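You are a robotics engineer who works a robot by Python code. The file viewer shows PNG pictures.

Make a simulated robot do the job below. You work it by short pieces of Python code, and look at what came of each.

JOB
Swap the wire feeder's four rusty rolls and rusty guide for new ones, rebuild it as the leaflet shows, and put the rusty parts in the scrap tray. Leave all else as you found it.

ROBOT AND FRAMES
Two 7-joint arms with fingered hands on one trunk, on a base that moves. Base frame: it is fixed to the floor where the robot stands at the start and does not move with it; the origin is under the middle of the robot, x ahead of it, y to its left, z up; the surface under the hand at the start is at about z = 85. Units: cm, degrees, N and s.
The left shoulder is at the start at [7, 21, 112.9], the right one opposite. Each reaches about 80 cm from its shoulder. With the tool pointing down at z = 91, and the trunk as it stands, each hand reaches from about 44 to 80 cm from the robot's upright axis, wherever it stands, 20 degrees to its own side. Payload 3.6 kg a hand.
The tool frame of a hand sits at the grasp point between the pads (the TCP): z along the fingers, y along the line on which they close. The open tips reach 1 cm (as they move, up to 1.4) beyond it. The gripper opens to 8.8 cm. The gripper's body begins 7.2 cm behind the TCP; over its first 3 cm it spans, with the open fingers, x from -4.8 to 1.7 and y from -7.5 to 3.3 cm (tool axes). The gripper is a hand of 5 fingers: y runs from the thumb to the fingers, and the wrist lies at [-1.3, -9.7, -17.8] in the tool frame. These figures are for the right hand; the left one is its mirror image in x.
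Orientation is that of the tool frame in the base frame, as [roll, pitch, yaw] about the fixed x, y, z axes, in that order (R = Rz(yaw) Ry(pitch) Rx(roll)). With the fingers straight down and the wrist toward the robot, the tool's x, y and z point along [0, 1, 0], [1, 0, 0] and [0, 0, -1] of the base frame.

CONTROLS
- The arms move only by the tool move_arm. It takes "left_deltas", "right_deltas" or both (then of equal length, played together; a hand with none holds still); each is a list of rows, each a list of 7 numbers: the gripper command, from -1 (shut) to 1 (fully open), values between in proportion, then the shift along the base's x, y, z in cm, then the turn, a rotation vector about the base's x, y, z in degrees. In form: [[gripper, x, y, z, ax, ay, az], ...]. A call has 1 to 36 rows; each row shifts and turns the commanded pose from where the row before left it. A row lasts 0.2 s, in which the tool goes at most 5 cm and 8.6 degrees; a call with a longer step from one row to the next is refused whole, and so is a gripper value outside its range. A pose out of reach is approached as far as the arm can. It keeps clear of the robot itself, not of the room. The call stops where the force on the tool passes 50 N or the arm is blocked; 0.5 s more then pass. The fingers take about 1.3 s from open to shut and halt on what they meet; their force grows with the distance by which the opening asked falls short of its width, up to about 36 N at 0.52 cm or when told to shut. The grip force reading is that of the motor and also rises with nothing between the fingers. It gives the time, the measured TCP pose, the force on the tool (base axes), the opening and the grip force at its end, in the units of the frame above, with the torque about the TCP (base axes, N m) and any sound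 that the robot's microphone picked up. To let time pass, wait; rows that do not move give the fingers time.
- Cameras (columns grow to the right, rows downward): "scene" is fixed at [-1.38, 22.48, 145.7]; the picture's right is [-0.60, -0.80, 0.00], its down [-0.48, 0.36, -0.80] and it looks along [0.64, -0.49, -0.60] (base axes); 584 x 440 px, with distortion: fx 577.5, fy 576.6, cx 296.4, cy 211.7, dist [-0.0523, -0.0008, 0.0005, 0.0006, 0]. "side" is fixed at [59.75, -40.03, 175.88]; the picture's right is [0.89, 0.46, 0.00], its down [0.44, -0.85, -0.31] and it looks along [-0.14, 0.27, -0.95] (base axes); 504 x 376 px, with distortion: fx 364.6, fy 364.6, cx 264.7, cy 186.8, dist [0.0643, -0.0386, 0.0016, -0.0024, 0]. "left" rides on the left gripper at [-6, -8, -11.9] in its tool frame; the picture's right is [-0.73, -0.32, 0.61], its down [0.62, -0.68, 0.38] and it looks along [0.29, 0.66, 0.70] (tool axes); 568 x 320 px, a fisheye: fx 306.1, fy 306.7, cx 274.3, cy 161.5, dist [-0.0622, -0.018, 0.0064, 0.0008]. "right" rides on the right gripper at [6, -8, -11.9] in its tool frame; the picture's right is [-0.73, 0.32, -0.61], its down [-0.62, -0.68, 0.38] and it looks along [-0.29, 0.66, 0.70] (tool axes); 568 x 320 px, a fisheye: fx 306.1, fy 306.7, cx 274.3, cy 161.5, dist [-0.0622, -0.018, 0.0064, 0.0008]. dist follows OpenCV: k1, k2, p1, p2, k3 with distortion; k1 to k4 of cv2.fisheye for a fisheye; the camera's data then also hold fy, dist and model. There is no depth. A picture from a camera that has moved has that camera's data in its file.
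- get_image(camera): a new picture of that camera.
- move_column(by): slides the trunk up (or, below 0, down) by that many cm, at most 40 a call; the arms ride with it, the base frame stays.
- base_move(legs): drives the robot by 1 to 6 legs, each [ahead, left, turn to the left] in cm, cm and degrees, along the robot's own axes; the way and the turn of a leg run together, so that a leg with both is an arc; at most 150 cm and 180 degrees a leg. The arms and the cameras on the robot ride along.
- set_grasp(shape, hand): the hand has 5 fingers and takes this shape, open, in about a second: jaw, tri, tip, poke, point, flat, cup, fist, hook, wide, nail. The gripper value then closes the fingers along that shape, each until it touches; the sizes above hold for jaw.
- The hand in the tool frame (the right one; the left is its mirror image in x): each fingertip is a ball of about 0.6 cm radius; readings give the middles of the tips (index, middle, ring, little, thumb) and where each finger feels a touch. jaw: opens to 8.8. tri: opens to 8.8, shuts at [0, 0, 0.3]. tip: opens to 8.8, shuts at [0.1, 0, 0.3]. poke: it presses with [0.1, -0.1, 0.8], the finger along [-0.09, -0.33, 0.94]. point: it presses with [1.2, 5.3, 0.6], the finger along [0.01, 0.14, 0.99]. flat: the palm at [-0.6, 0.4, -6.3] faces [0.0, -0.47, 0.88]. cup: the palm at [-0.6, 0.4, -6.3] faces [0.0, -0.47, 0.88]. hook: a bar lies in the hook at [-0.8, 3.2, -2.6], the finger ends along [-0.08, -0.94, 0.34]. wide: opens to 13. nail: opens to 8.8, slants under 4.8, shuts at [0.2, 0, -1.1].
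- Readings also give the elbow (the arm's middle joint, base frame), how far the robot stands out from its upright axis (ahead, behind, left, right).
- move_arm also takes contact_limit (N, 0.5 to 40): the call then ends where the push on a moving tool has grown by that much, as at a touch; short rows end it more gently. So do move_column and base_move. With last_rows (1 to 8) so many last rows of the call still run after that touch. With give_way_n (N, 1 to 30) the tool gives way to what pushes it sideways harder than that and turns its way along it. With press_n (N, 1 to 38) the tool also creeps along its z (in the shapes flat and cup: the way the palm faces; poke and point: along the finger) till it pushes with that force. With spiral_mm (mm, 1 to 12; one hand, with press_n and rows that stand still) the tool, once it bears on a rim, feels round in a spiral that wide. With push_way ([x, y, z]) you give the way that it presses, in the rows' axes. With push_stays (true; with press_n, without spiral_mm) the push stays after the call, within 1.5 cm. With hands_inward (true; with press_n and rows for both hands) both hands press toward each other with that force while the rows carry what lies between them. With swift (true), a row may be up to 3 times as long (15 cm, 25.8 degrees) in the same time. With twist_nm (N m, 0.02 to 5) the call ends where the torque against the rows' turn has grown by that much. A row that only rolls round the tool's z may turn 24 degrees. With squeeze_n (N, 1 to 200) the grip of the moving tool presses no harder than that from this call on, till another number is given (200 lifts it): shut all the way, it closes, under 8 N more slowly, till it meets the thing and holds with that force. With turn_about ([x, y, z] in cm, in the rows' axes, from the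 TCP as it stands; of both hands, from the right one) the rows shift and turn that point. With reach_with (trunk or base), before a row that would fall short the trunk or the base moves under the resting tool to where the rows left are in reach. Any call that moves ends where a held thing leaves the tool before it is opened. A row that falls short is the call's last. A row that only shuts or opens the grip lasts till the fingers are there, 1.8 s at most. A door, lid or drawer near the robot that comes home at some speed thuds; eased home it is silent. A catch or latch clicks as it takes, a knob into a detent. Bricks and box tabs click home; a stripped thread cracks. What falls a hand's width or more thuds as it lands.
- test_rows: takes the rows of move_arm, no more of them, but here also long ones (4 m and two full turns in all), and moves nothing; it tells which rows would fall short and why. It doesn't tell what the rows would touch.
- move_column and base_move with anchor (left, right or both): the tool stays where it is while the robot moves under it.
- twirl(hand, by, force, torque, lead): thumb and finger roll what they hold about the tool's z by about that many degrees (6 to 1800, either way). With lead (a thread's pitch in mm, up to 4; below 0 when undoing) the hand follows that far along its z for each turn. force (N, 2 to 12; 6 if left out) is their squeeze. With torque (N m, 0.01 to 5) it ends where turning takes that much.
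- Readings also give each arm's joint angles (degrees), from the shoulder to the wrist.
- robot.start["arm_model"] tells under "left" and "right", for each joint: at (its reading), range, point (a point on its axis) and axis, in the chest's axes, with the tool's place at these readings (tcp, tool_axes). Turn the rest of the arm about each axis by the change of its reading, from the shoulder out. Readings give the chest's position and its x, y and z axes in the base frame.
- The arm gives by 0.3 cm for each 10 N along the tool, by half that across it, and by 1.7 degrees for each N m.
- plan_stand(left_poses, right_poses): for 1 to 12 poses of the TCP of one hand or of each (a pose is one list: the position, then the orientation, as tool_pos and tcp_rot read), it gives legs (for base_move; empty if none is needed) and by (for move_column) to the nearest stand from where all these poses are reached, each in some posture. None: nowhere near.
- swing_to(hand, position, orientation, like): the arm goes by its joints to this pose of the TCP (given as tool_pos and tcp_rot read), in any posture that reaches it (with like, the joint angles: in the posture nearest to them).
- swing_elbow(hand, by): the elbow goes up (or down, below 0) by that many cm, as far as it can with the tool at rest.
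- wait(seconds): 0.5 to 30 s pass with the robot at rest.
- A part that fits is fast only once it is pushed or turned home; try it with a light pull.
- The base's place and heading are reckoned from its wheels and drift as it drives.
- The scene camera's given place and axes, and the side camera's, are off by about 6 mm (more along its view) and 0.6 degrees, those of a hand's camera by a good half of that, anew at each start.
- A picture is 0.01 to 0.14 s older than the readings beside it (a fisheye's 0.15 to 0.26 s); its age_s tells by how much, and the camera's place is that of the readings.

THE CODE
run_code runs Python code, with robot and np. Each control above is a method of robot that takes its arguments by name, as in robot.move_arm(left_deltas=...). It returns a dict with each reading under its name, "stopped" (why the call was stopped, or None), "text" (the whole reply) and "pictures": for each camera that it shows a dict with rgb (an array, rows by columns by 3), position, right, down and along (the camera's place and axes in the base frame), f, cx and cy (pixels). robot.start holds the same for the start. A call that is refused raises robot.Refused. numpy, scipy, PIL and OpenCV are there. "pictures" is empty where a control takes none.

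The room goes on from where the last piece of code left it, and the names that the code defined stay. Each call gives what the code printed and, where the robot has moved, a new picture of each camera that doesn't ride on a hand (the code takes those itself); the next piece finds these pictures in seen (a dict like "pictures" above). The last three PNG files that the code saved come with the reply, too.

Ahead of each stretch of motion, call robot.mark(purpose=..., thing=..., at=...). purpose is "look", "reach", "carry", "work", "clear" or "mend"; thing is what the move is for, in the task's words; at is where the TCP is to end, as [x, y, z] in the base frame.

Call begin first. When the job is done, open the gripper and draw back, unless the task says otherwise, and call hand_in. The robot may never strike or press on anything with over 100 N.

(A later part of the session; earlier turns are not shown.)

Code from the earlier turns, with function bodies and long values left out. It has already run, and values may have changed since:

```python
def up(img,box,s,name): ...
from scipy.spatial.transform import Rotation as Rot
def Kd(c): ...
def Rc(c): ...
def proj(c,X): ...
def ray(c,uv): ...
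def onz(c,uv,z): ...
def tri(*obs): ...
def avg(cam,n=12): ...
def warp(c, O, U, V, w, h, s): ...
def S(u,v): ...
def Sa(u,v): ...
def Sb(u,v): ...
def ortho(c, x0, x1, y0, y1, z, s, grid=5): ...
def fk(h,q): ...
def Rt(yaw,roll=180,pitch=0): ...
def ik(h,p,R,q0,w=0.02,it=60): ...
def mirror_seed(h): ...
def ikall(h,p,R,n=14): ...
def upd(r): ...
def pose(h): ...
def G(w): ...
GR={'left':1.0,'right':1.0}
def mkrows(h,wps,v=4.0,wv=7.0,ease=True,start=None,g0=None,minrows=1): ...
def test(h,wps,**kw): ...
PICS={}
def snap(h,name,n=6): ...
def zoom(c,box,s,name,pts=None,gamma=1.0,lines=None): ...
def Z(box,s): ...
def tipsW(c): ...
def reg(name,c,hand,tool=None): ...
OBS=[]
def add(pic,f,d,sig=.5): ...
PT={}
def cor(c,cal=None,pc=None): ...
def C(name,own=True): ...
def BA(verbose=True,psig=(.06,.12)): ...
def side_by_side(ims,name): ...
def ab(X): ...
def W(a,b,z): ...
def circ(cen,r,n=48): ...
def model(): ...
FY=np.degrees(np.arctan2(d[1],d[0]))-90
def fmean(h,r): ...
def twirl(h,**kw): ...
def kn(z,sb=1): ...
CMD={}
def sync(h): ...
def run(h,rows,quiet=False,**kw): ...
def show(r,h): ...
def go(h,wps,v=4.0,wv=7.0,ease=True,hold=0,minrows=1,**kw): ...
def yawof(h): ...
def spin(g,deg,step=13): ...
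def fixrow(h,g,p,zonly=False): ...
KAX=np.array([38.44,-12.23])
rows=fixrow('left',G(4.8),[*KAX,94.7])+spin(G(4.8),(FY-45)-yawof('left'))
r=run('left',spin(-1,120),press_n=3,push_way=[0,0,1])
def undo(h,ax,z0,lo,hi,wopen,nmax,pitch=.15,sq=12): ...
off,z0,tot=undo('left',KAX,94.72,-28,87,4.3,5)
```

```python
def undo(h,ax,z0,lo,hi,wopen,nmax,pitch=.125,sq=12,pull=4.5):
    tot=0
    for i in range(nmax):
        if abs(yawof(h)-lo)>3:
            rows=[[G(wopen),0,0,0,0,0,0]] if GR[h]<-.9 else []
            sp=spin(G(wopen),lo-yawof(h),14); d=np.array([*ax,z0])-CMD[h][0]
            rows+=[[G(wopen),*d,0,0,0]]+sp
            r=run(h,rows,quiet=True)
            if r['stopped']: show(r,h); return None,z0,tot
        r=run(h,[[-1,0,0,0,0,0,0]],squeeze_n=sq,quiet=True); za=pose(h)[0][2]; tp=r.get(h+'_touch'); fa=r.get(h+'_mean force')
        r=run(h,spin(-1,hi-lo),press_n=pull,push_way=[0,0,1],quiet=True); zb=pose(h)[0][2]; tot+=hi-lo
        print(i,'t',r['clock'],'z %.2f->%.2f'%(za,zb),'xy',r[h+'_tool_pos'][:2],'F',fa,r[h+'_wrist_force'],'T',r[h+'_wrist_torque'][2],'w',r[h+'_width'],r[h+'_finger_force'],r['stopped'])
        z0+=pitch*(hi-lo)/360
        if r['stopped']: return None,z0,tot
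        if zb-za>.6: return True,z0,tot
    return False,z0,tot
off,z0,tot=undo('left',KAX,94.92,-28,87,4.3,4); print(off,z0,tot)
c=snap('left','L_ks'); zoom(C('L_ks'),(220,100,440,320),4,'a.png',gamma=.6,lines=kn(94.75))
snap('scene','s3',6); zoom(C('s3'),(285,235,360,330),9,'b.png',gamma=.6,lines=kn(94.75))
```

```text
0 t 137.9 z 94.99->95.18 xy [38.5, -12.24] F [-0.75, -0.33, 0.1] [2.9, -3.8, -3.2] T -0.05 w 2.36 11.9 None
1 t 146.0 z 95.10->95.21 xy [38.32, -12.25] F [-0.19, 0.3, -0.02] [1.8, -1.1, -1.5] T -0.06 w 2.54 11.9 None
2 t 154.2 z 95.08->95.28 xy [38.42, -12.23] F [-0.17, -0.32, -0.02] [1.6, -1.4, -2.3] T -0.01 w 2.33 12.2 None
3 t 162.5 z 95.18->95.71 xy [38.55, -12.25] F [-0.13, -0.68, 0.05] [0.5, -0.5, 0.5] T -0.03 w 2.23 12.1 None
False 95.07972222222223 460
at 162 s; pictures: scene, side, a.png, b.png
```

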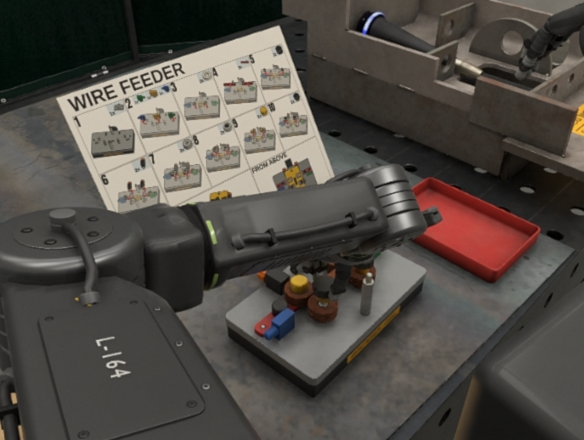

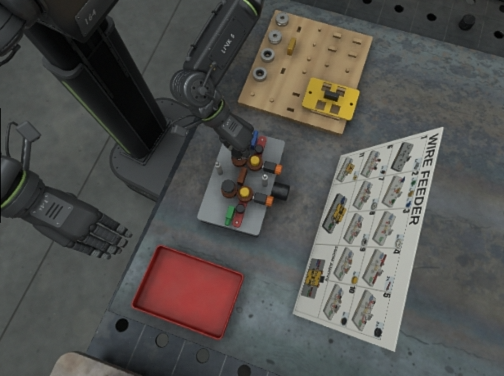

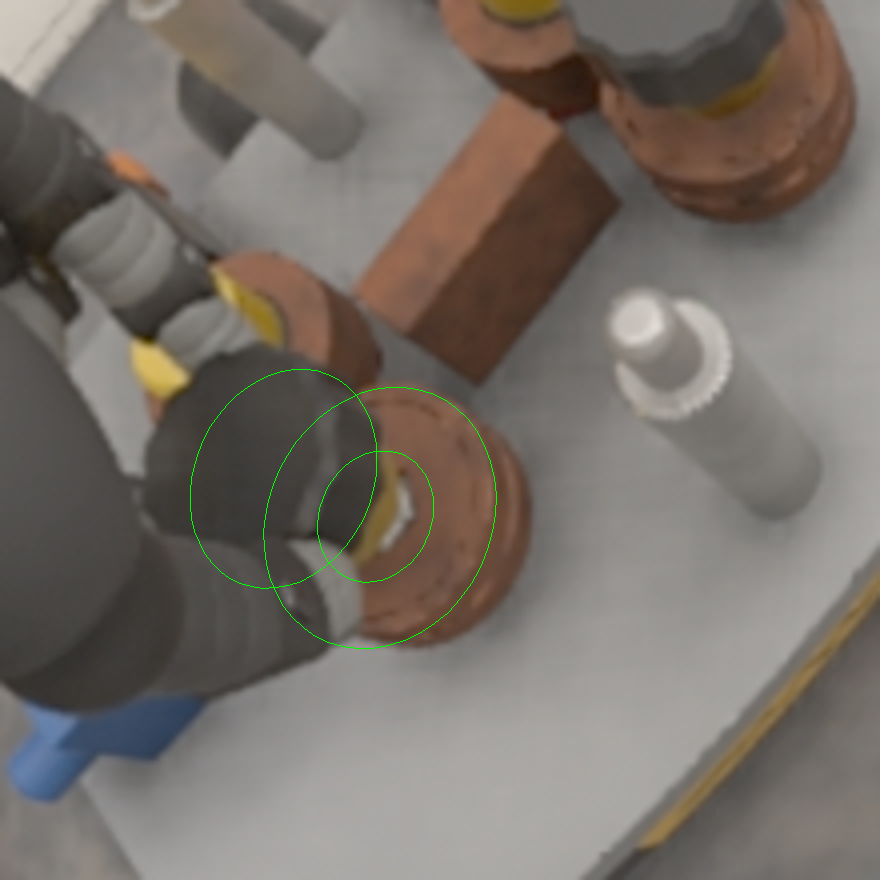

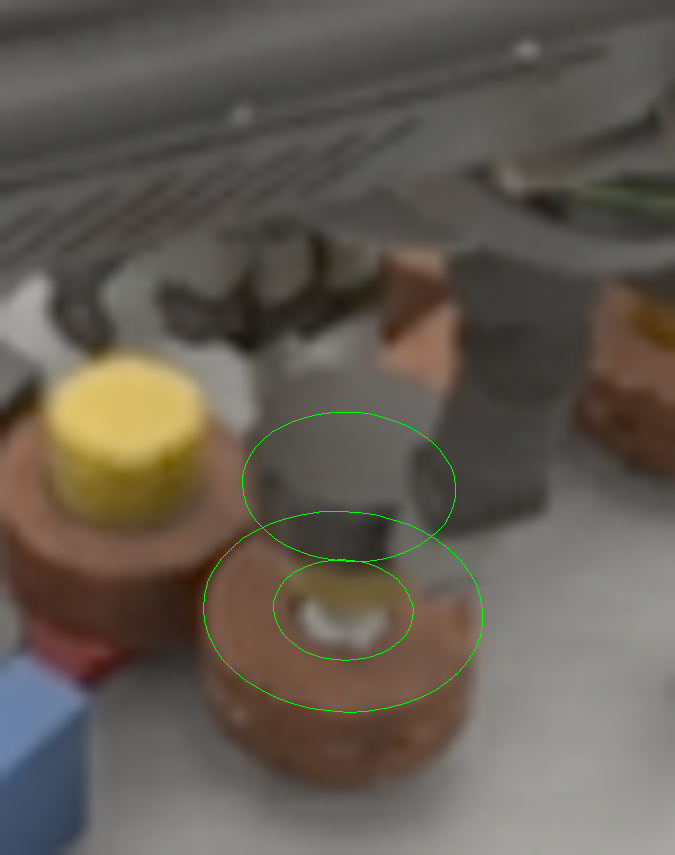

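```python
robot.mark(purpose='carry',thing='left black knob, to the parts board',at=[37,8.8,89.3])
r=run('left',[[-1,0,0,.4,0,0,0]]*2+[[-1,0,0,.7,0,0,0]]*4,contact_limit=6); print(r['left_fingertips'],r.get('left_touch'))
c=snap('left','L_koff'); zoom(C('L_koff'),(220,100,440,320),5,'a.png',gamma=.6)
snap('scene','s3',8); zoom(C('s3'),(285,235,360,330),11,'b.png',gamma=.6)
snap('right','R3',8); zoom(C('R3'),(15,35,95,125),11,'c.png',gamma=.6)
```

```text
t 164.6 stop None pos [38.4, -12.16, 99.4] rot [179.9, -0.4, 86.9] F [0.3, -0.4, -0.4] T [0.03, -0.02, 0.0] w 2.2 ff 11.3 q [91, -1, -108, 95, 52, -78, 103]
[[-0.05, 1.62, 0.34], [0.75, -0.23, -4.93], [2.08, -0.45, -5.38], [3.09, -0.49, -5.98], [-0.1, -2.11, 0.24]] [[0.0, 1.28, 0.4], None, None, None, [-0.12, -1.72, 0.23]]
at 165 s; pictures: scene, side, a.png, b.png, c.png
```

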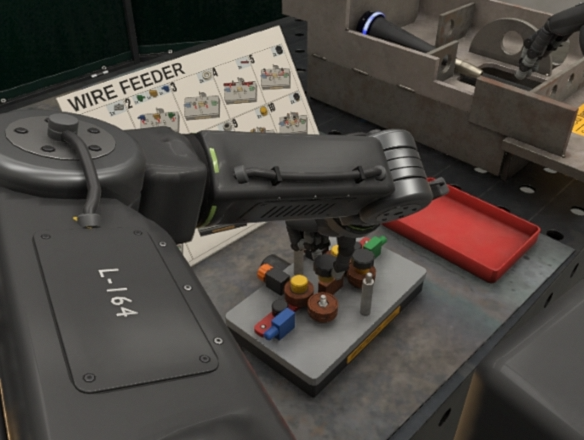

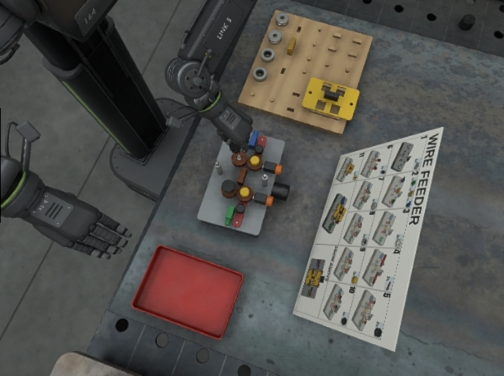

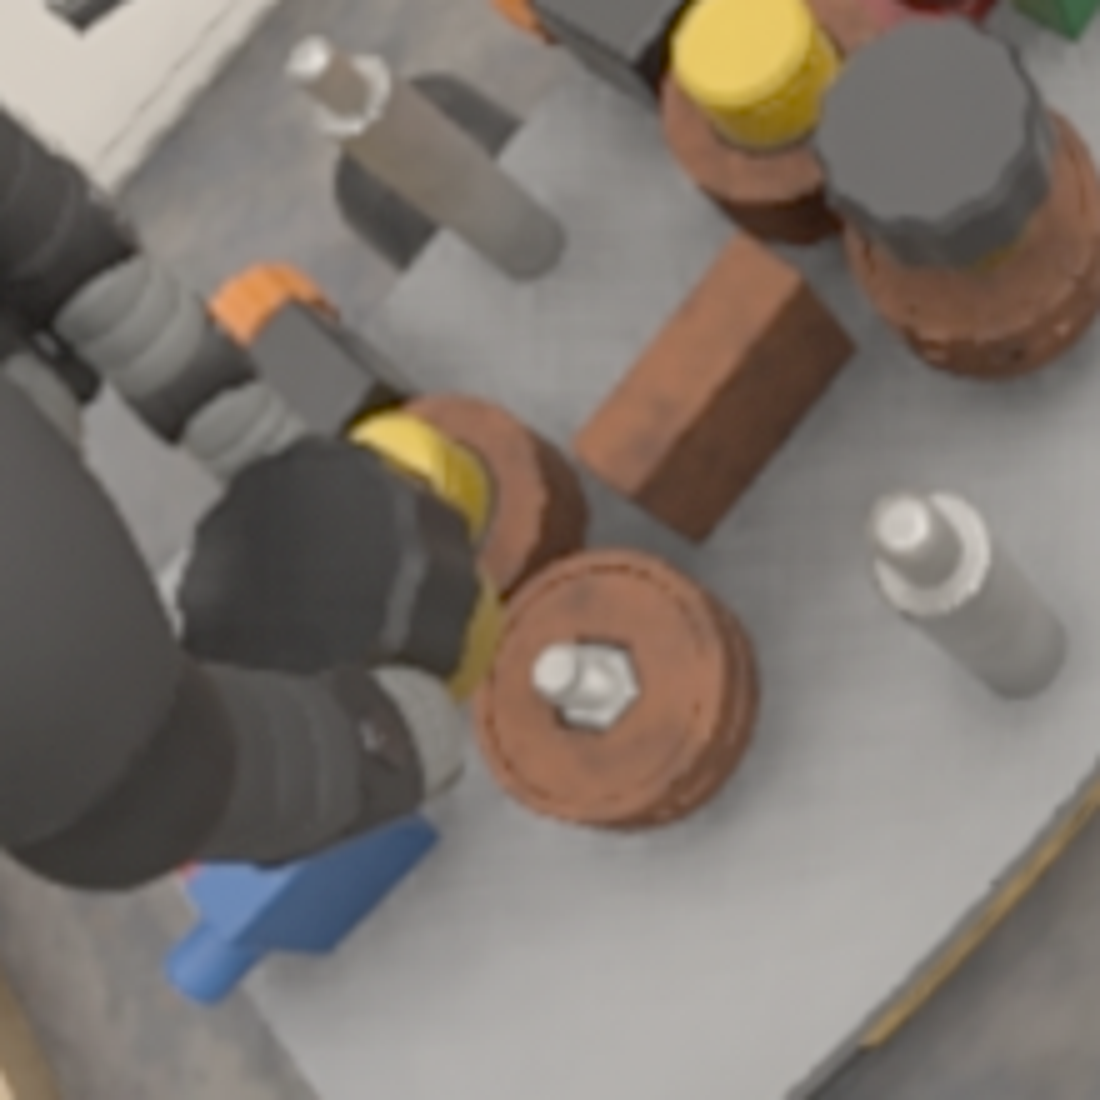

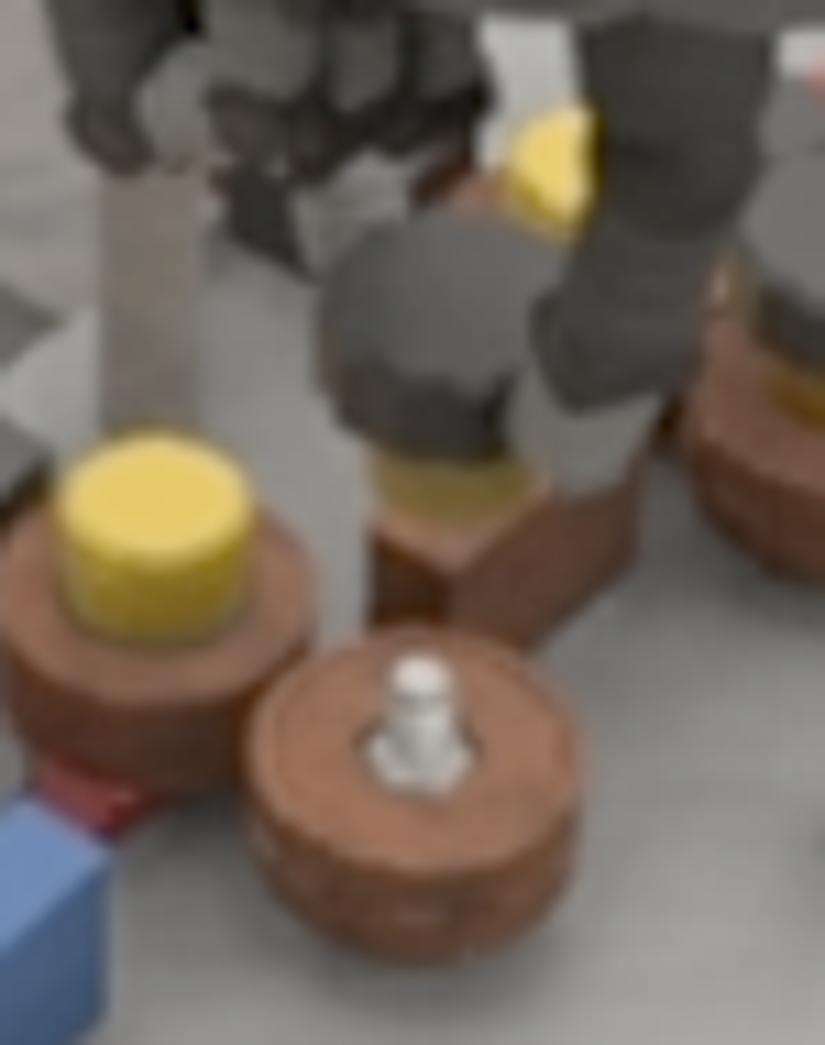

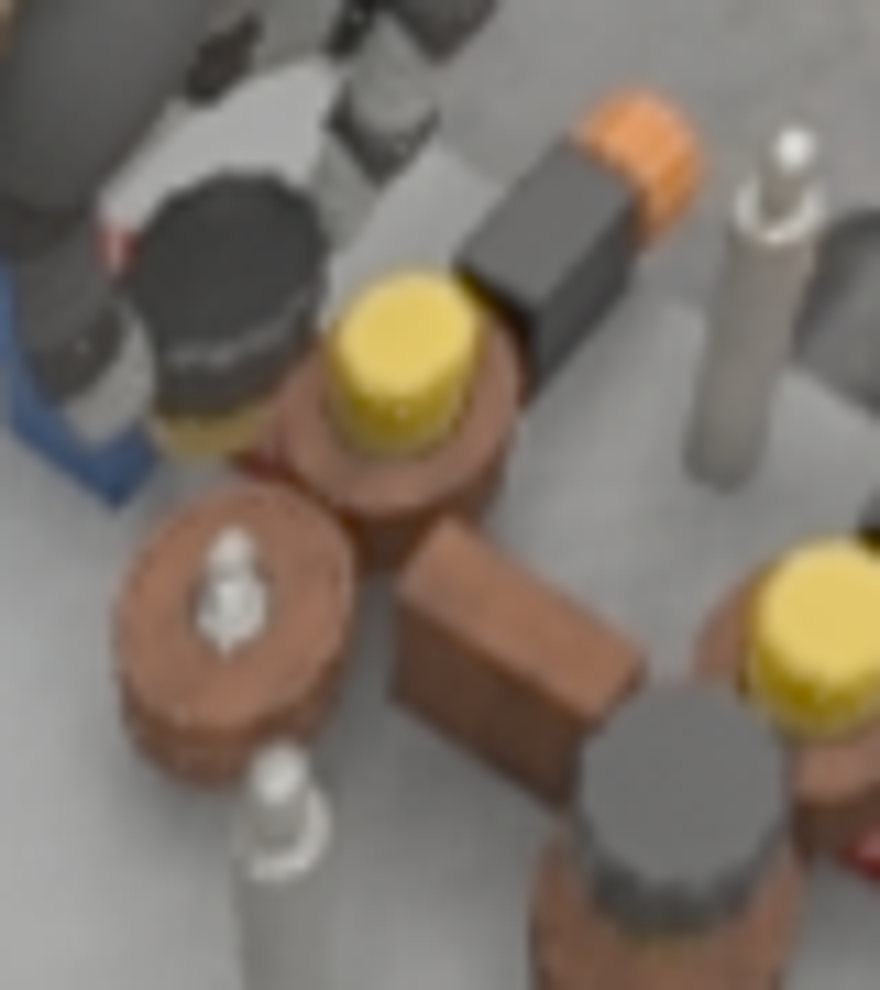

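```python
add('L_koff',Z((220,100),5),dict(pinF=(310,57),pinN=(901,524),yR=(745,45),kR=(928,120),gRf=(744,232),gRn=(802,273),gLf=(574,447),gLn=(632,496),studL=(556,667)))
add('s3',Z((285,235),11),dict(studL=(421,672),yL=(156,495)))
PICS['s3a']=PICS['s3']; OBS[:]=[(('s3a',)+o[1:] if o[0]=='s3' else o) for o in OBS]
add('R3',Z((15,35),11),dict(studL=(231,545),yL=(410,330),pinF=(794,145),pinN=(279,768),gLf=(451,514),gLn=(396,584),gRf=(648,655),gRn=(594,728)))
BA(psig=(.08,.2))
FC=(PT['pinN']+PT['pinF'])/2; d=PT['apL']-PT['apR']; FY=np.degrees(np.arctan2(d[1],d[0]))-90; print(FC,FY)
for k in ['studL','kL','kR','yL','yR','gLf','gRn']: print(k,PT[k].round(2),ab(PT[k])[0])
f=Z((220,100),5)
H=np.array([onz(C('L_koff'),f(*uv),92.3) for uv in [(628,648),(641,692),(604,731),(560,722),(583,637)]]); cen=W(-2,4.2,92.3)
print([(round(np.hypot(*(h-cen)[:2]),2),round(np.degrees(np.arctan2(*(h-cen)[1::-1]))%60,0)) for h in H])
def tcirc(tool,cen,r,tilt=(0,0),dz=0):
    p,R=tool; Q=Rot.from_rotvec(np.radians([tilt[0],tilt[1],0])).as_matrix()
    return ((circ([0,0,dz],r))@Q.T+np.array(cen))@R.T+p
def knobl(tool,cen,tilt): return [tcirc(tool,cen,1.5,tilt,-.6),tcirc(tool,cen,1.5,tilt,.6),tcirc(tool,cen,1.0,tilt,1.8)]
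T=PICS['L_koff']['tool']; L=knobl(T,[-.06,-.22,.35],(0,0))
side_by_side([zoom(C('L_koff'),(240,170,340,260),6,None,gamma=.6,lines=L),zoom(C('s3a'),(305,245,350,290),12,None,gamma=.6,lines=L),zoom(C('R3'),(15,42,55,87),12,None,gamma=.6,lines=L)],'a.png')
```

```text
left [ 0.11  0.19  0.04  0.12 -0.01  0.03]
right [ 0.12 -0.31 -0.58  0.09  0.09 -0.27]
scene [-0.08 -0.07 -0.15 -0.21 -0.12  0.31]
side [-0.08 -0.04 -0.16 -0.04 -0.19 -0.04]
L1 rms 0.26 worst FLfr 0.7 [-0.01  0.03  0.06  0.09 -0.    0.02]
L_cov105 rms 0.39 worst NRfr 0.7 [ 0.03  0.   -0.06  0.06 -0.01  0.16]
L_cov98 rms 0.43 worst NRfr 1.0 [ 0.09 -0.05  0.05 -0.14 -0.07 -0.07]
L_k100 rms 0.57 worst akR 1.2 [ 0.01  0.08 -0.03 -0.01  0.11 -0.08]
L_koff rms 0.38 worst pinF 0.5 [-0.22 -0.01 -0.07  0.01  0.02  0.02]
L_rail rms 0.15 worst lBR 0.2 [ 0.03 -0.07  0.03  0.04  0.06  0.14]
R1 rms 0.35 worst lBR 0.7 [-0.02  0.01  0.04  0.07  0.08 -0.03]
R2 rms 0.31 worst yL 0.7 [-0.01 -0.   -0.01  0.04  0.02 -0.06]
R3 rms 0.50 worst gRn 1.1 [ 0.02  0.01 -0.   -0.04 -0.06  0.02]
s3a rms 0.47 worst yL 0.7 
scene rms 0.48 worst lTL 1.1 
scene2 rms 0.40 worst kL 0.7 
side rms 0.38 worst lBR 0.8 
side3 rms 0.32 worst akR 0.7 
tips [[0.2, -1.3], [-0.5, -0.7], [-1.4, 1.2], [1.4, 0.8], [1.6, -2.1]]
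[ 41.25310598 -15.86759403  96.72257414] 11.678309866905167
studL [ 38.44 -12.16  93.6 ] [-2.   4.2 93.6]
kL [ 38.45 -12.17  94.79] [-1.99  4.19 94.79]
kR [ 40.09 -20.37  94.93] [-2.05 -4.18 94.93]
yL [ 42.4  -11.36  93.78] [ 2.04  4.18 93.78]
yR [ 43.95 -19.55  93.78] [ 1.9  -4.15 93.78]
gLf [ 41.44 -13.82  92.81] [ 0.59  1.96 92.81]
gRn [ 40.99 -17.92  92.82] [-0.67 -1.96 92.82]
[(np.float64(0.65), np.float64(45.0)), (np.float64(0.67), np.float64(43.0)), (np.float64(0.68), np.float64(35.0)), (np.float64(0.77), np.float64(36.0)), (np.float64(0.77), np.float64(48.0))]
at 165 s; pictures: a.png
```

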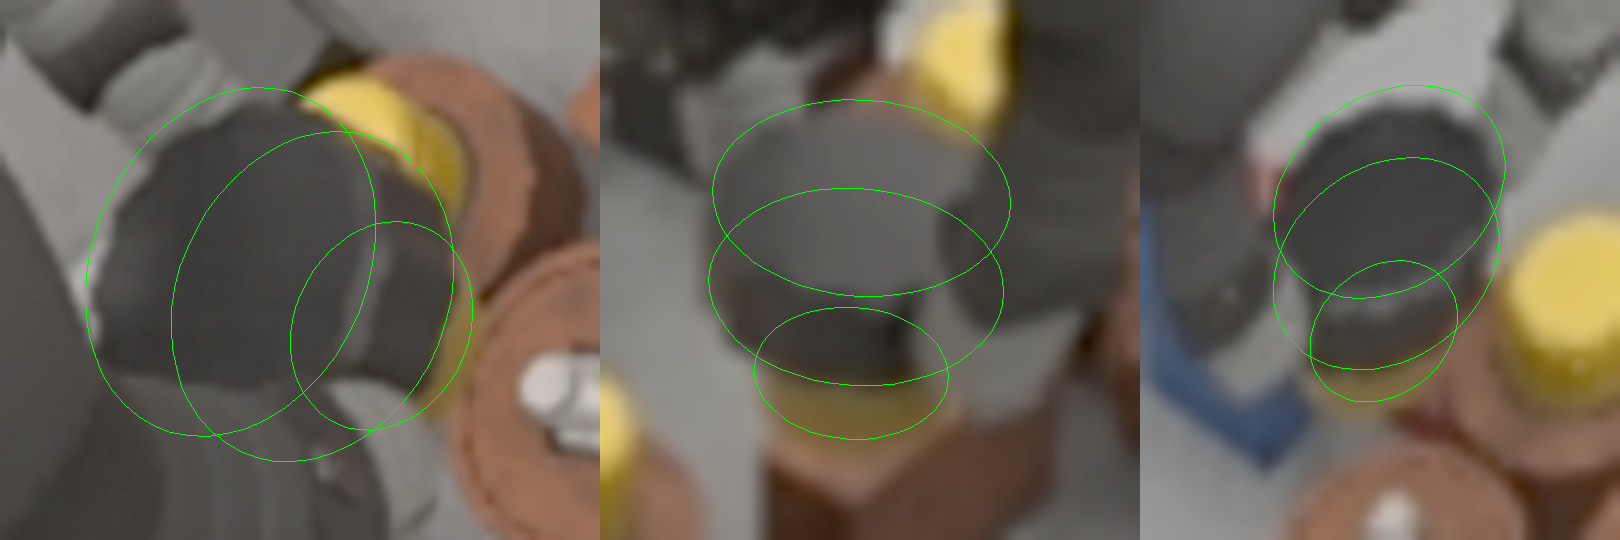

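```python
def test(h,wps,**kw):
    print(robot.test_rows(**{h+'_deltas':mkrows(h,wps,start=CMD[h],**kw)})['text'].split('\nleft fing')[0].split('\nright fing')[0])
def down(h,dist,limit=3,step=.15,g=None,**kw):
    n=int(np.ceil(dist/step)); return run(h,[[GR[h] if g is None else g,0,0,-dist/n,0,0,0]]*n,contact_limit=limit,**kw)
wp=[([38.7,0,98.5],Rt(72)),([39,14.5,94],Rt(52)),([39.1,17.5,90.0],Rt(50))]
test('left',wp+[([39.1,17.5,89.0],None)])
robot.mark(purpose='carry',thing='left black knob, to the parts board',at=[39.1,17.5,89.3])
r=go('left',wp)
c=snap('left','L_parkB'); zoom(C('L_parkB'),(0,0,568,320),2.5,'a.png',gamma=.8,pts=[PT['sl1'],PT['sl2'],PT['peg1']])
r=down('left',1.35,3)
```

```text
every row is in reach
t 167.9 stop None pos [38.84, 17.36, 89.97] rot [-180.0, -0.1, 50.2] F [-0.4, 0.9, -0.7] T [-0.01, -0.03, -0.01] w 2.21 ff 11.8 q [92, 54, -126, 111, 46, -25, 45]
t 169.8 stop stopped in row 7 (left hand): the force on the tool changed by as much pos [38.93, 17.5, 89.46] rot [-180.0, -0.1, 50.2] F [0.7, 0.0, 1.7] T [0.0, 0.0, -0.03] w 2.28 ff 11.5 q [91, 54, -126, 110, 45, -25, 46]
at 170 s; pictures: scene, side, a.png
```

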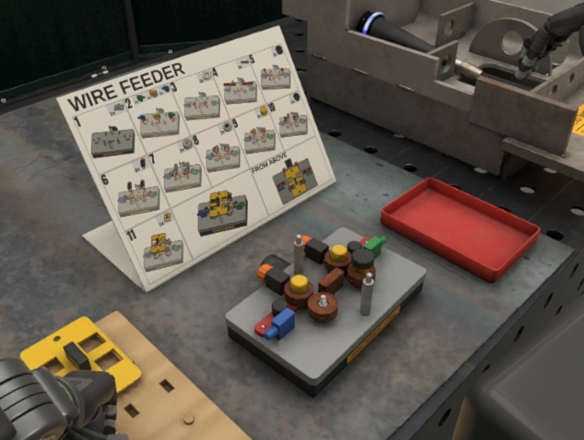

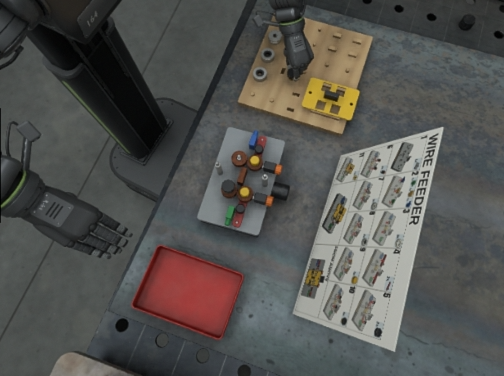

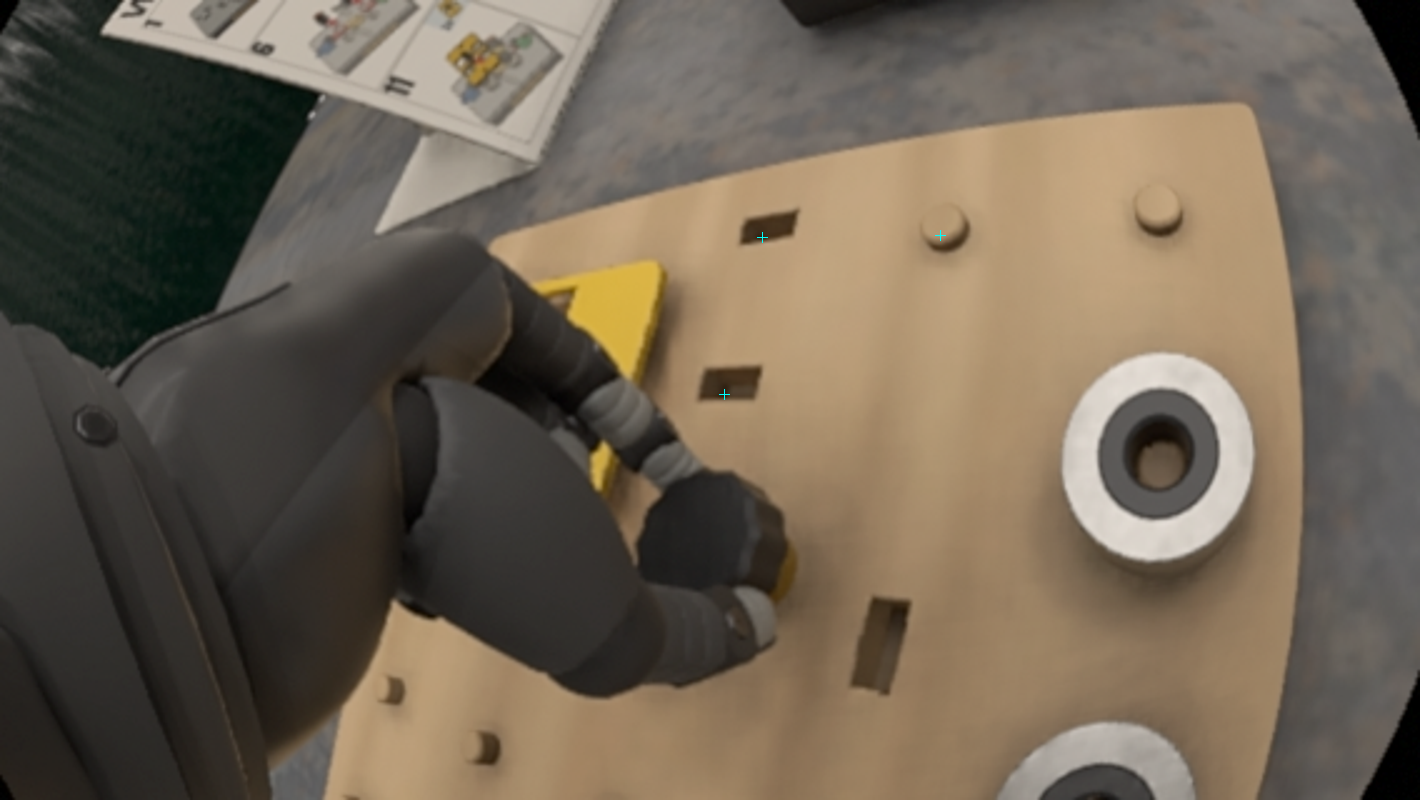

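```python
PARK={}
PARK['kL']=(pose('left')[0].copy(),yawof('left'))
add('L_parkB',Z((0,0),2.5),dict(sl1=(770,227),sl2=(731,383),peg1=(943,223),peg0=(1158,205),sl3=(881,645),roll1=(1158,452),lTL=(101,35)),.6)
add('L_rail',Z((0,0),2.5),dict(peg0=(1226,9),sl3=(1388,340)),.8)
add('side3',Z((0,0),1),dict(),.6)
add('side',Sb,dict(peg0=(193,655),sl3=(405,497),roll1=(243,510),roll2=(299,378),roll3=(350,250),roll4=(400,124)),.6)
BA(psig=(.1,.2))
for k in ['sl1','sl2','sl3','peg0','peg1','roll1','studL','kR']: print(k,PT[k].round(2))
FC=(PT['pinN']+PT['pinF'])/2; d=PT['apL']-PT['apR']; FY=np.degrees(np.arctan2(d[1],d[0]))-90; print(FC,FY)
robot.mark(purpose='clear',thing='left black knob',at=[39,17.5,93])
r=run('left',[[G(4.6),0,0,0,0,0,0]],quiet=True)
snap('left','L_parkB2'); zoom(C('L_parkB2'),(220,150,380,290),5,'a.png',gamma=.7)
KR=W(-2,-4.2,0)[:2]
robot.mark(purpose='reach',thing='right black knob',at=[*KR.round(1),94.5])
p=CMD['left'][0]
wp=[(p+[0,0,3.2],None),([39.3,6,98.5],Rt(30)),([39.8,-14,100.5],Rt(2)),([*KR,99.0],Rt(-12),G(4.5))]
test('left',wp+[([*KR,94.55],None),([*KR,94.55],Rt(80))])
r=go('left',wp)
snap('left','L_kR99'); zoom(C('L_kR99'),(220,80,500,320),5,'b.png',lines=model(),gamma=.7)
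```

```text
left [0.12 0.21 0.08 0.04 0.04 0.09]
right [ 0.1  -0.34 -0.53  0.1   0.05 -0.22]
scene [-0.1   0.03  0.06 -0.29 -0.15  0.37]
side [-0.01 -0.08 -0.05  0.01 -0.14 -0.08]
L1 rms 0.26 worst FLfr 0.7 [-0.04  0.02  0.    0.02  0.08  0.03]
L_cov105 rms 0.39 worst NRfr 0.7 [ 0.04 -0.01 -0.07  0.04 -0.02  0.16]
L_cov98 rms 0.44 worst NRfr 1.0 [ 0.11 -0.07  0.05 -0.14 -0.07 -0.08]
L_k100 rms 0.57 worst akR 1.3 [ 0.02  0.07 -0.03 -0.03  0.11 -0.09]
L_koff rms 0.37 worst pinF 0.5 [-0.21 -0.05 -0.08 -0.01  0.02  0.03]
L_parkB rms 0.21 worst sl1 0.4 [ 0.03  0.22  0.02  0.04 -0.17 -0.01]
L_rail rms 0.21 worst peg0 0.4 [-0.   -0.17  0.06  0.04  0.13  0.16]
R1 rms 0.35 worst Hnr 0.7 [-0.02  0.02  0.06  0.05  0.08 -0.03]
R2 rms 0.31 worst yL 0.7 [-0.01 -0.01 -0.01  0.04  0.01 -0.06]
R3 rms 0.50 worst gRn 1.1 [ 0.03  0.01 -0.   -0.04 -0.05  0.02]
s3a rms 0.47 worst yL 0.6 
scene rms 0.48 worst lTL 1.2 
scene2 rms 0.39 worst kL 0.7 
side rms 0.38 worst lBR 0.9 
side3 rms 0.31 worst akR 0.7 
tips [[0.2, -1.3], [-0.6, -0.7], [-1.5, 1.4], [1.4, 0.8], [1.6, -2.1]]
sl1 [42.84  8.52 87.08]
sl2 [42.12 13.45 87.11]
sl3 [35.54 18.6  87.17]
peg0 [31.45  7.93 87.47]
peg1 [36.98  8.7  87.48]
roll1 [30.6  14.08 88.76]
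studL [ 38.46 -12.21  93.6 ]
kR [ 40.11 -20.4   94.94]
[ 41.26794077 -15.90325863  96.72172698] 11.68708696051874
every row is in reach
t 174.7 stop None pos [40.35, -20.55, 99.15] rot [179.9, -0.2, -12.1] F [0.1, 0.1, -0.8] T [0.01, -0.01, -0.04] w 4.6 ff 0.1 q [83, -10, -97, 52, 116, -55, -51]
at 175 s; pictures: scene, side, a.png, b.png
```

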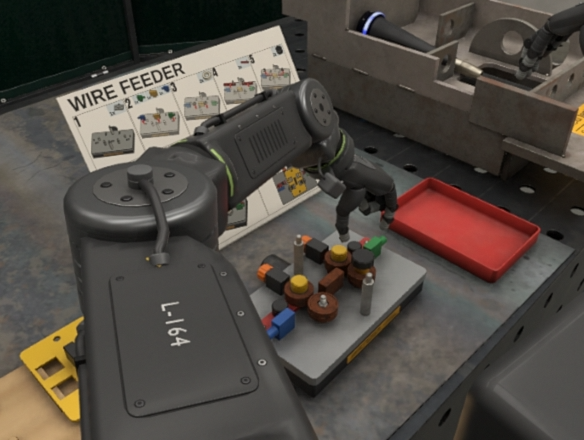

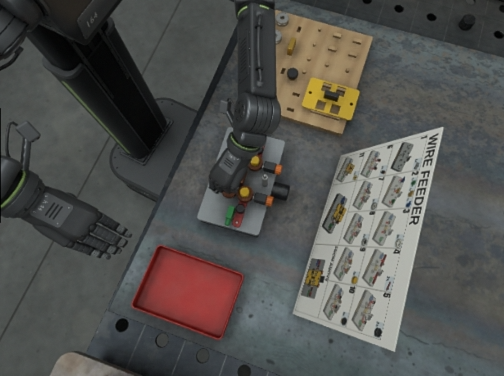

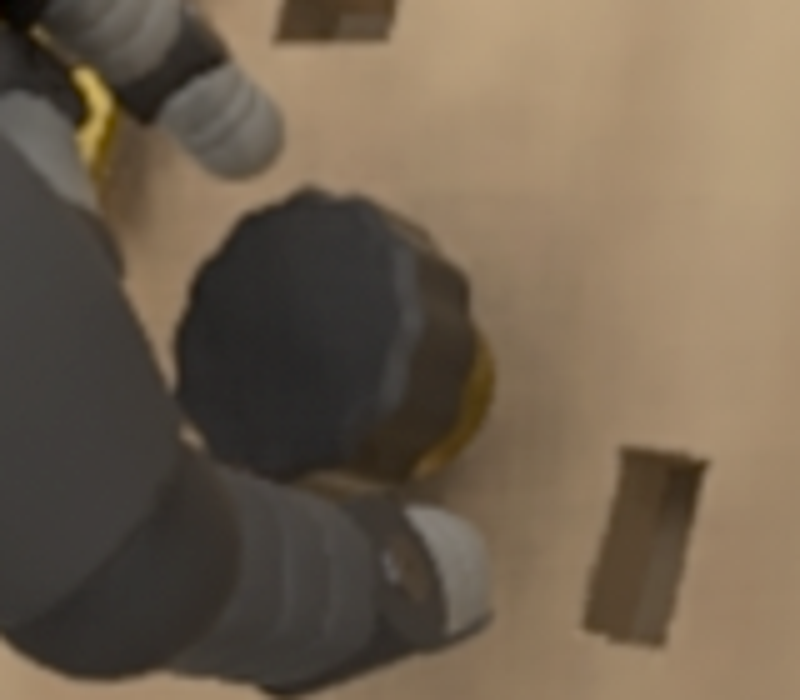

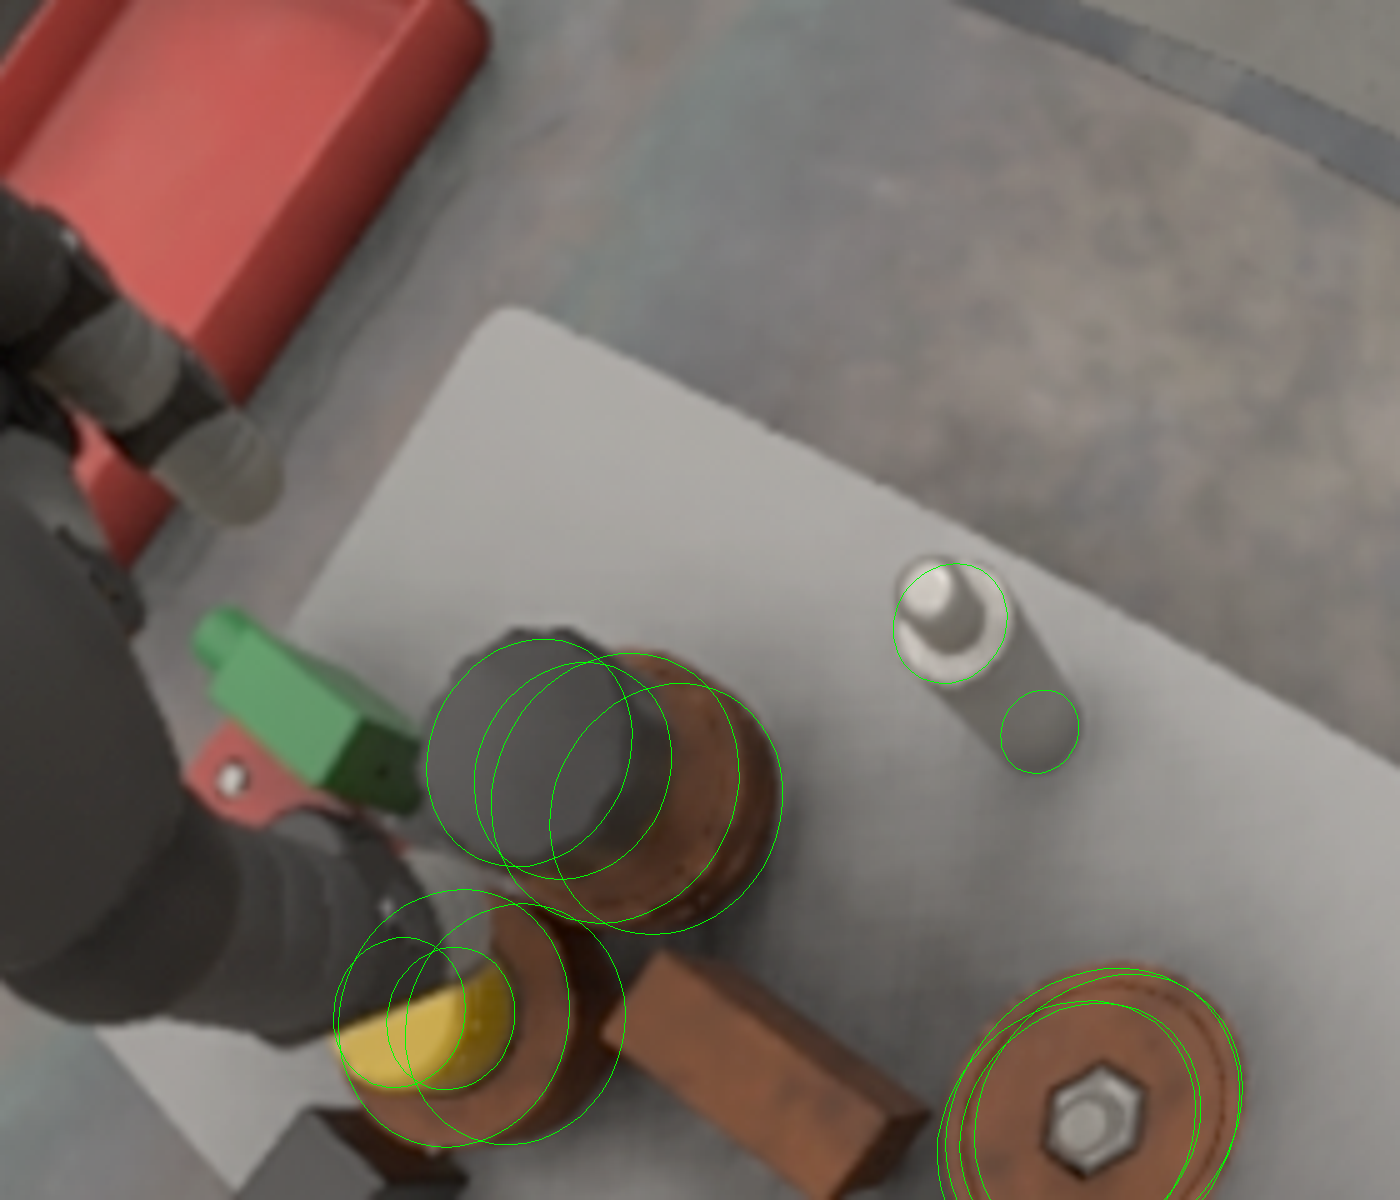

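```python
def resync(h,k=.7):
    p,R=CMD[h]; CMD[h]=(p+k*(pose(h)[0]-p),R)
add('L_kR99',Z((220,80),5),dict(pinN=(927,586),apR=(231,779),Gfi=(316,790),Gni=(364,716),gRn=(660,950),gRf=(600,1030),gLn=(889,1130),studL=(1078,1131),kR=(524,743)))
f=Z((220,80),5)
H=np.array([onz(C('L_kR99'),f(*uv),92.45) for uv in [(1099,1061),(1146,1083),(1139,1146),(1086,1180),(1040,1158),(1048,1093)]]); cen=H.mean(0)
print(cen,[(round(np.hypot(*(h-cen)[:2]),2),round(np.degrees(np.arctan2(*(h-cen)[1::-1]))%60,0)) for h in H])
resync('left')
test('left',[([*KR,94.7],Rt(-26)),([*KR,94.7],Rt(82))])
r=go('left',[([*KR,94.7],Rt(-26),G(4.3))],v=2.2)
snap('left','L_kR94'); zoom(C('L_kR94'),(220,100,440,320),4,'a.png',gamma=.6,lines=kn(94.9,-1))
robot.mark(purpose='work',thing='right black knob, undo it',at=[*KR.round(1),95.5])
off,z0,tot=undo('left',KR,94.7,-26,82,4.3,1,sq=20); print(off,z0,tot)
snap('left','L_kR94b'); zoom(C('L_kR94b'),(220,100,440,320),4,'b.png',gamma=.6,lines=kn(94.9,-1))
```

```text
[ 38.42156516 -12.20951394  92.45      ] [(np.float64(0.73), np.float64(45.0)), (np.float64(0.76), np.float64(49.0)), (np.float64(0.72), np.float64(46.0)), (np.float64(0.74), np.float64(45.0)), (np.float64(0.77), np.float64(50.0)), (np.float64(0.73), np.float64(44.0))]
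every row is in reach
t 176.2 stop None pos [39.87, -20.3, 94.81] rot [180.0, -0.1, -26.1] F [-0.4, 0.4, -0.5] T [0.0, 0.03, 0.0] w 4.21 ff 0.0 q [76, -18, -93, 33, 118, -66, -75]
0 t 180.5 z 94.78->94.85 xy [40.05, -20.58] F [-0.7, 0.28, -0.02] [6.0, -9.1, -2.4] T -0.08 w 2.02 19.9 None
False 94.7375 108
at 181 s; pictures: scene, side, a.png, b.png
```

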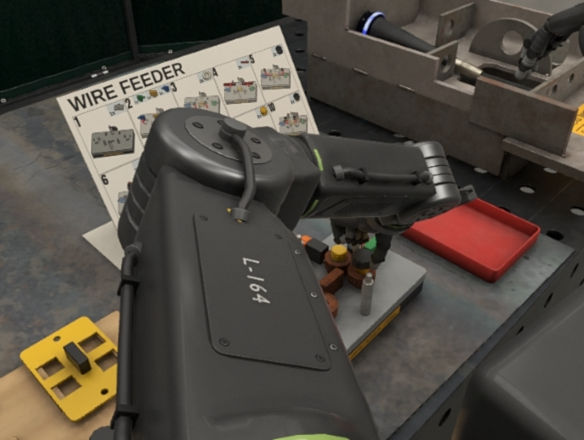

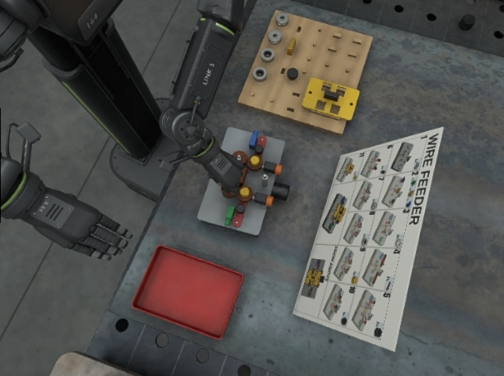

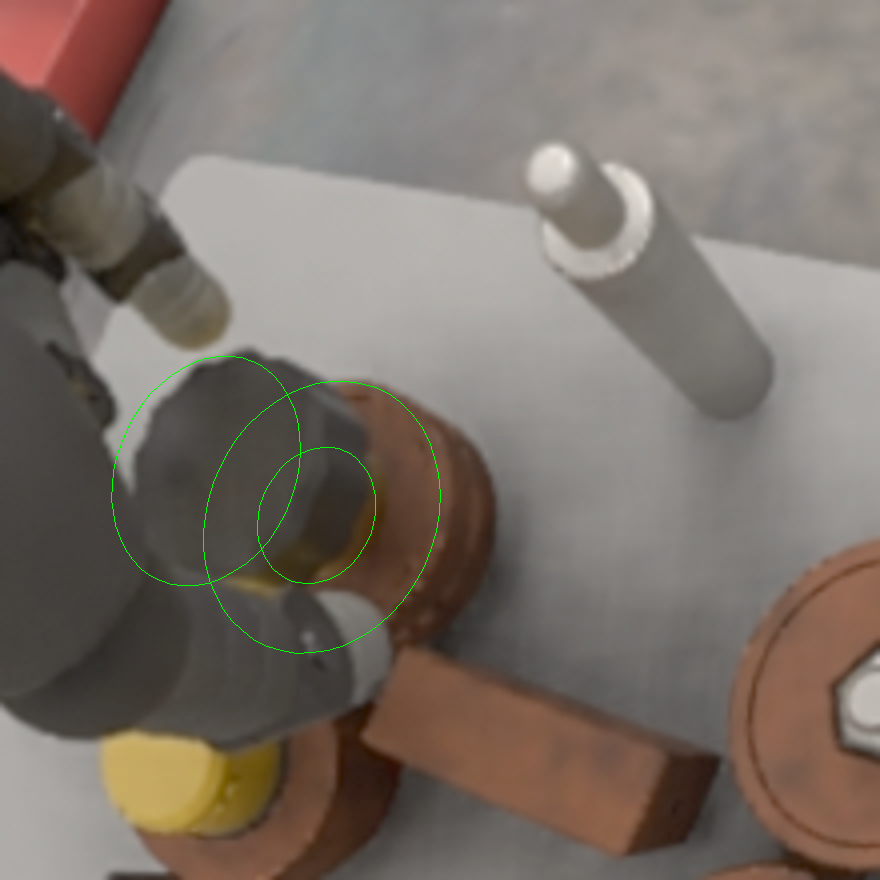

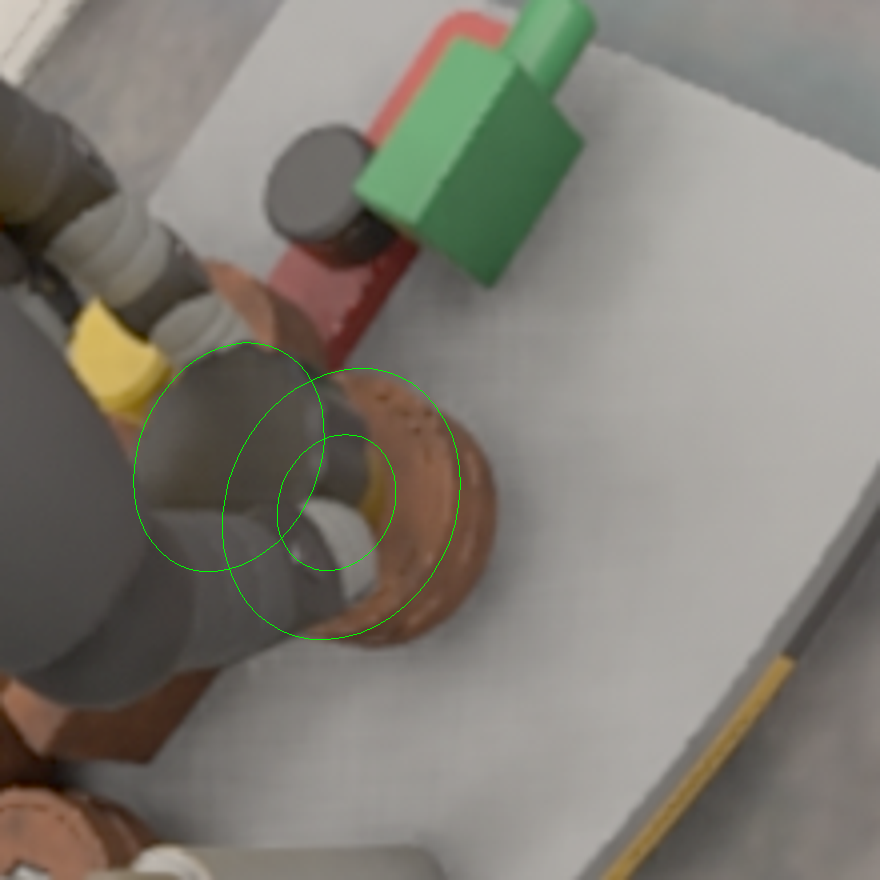

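```python
CMD['left']=(CMD['left'][0]+np.array([-.147,.09,0]),CMD['left'][1])
off,z0,tot=undo('left',KR+[0,-.03],94.72,-26,82,4.3,3,sq=12); print(off,z0,tot)
snap('left','L_kR94b'); zoom(C('L_kR94b'),(220,100,440,320),4,'b.png',gamma=.6,lines=kn(94.9,-1))
```

```text
0 t 188.8 z 94.64->94.91 xy [40.16, -20.37] F [0.0, -0.24, 0.13] [0.1, -2.5, -4.6] T -0.03 w 2.42 12.1 None
1 t 198.1 z 94.91->94.97 xy [39.98, -20.38] F [-0.26, 0.14, 0.06] [1.4, -2.5, -2.2] T -0.01 w 2.4 11.9 None
2 t 206.4 z 94.95->95.23 xy [40.11, -20.34] F [0.29, -0.16, 0.01] [0.5, -3.3, -2.1] T -0.06 w 2.65 11.7 None
False 94.83249999999998 324
at 206 s; pictures: scene, side, b.png
```

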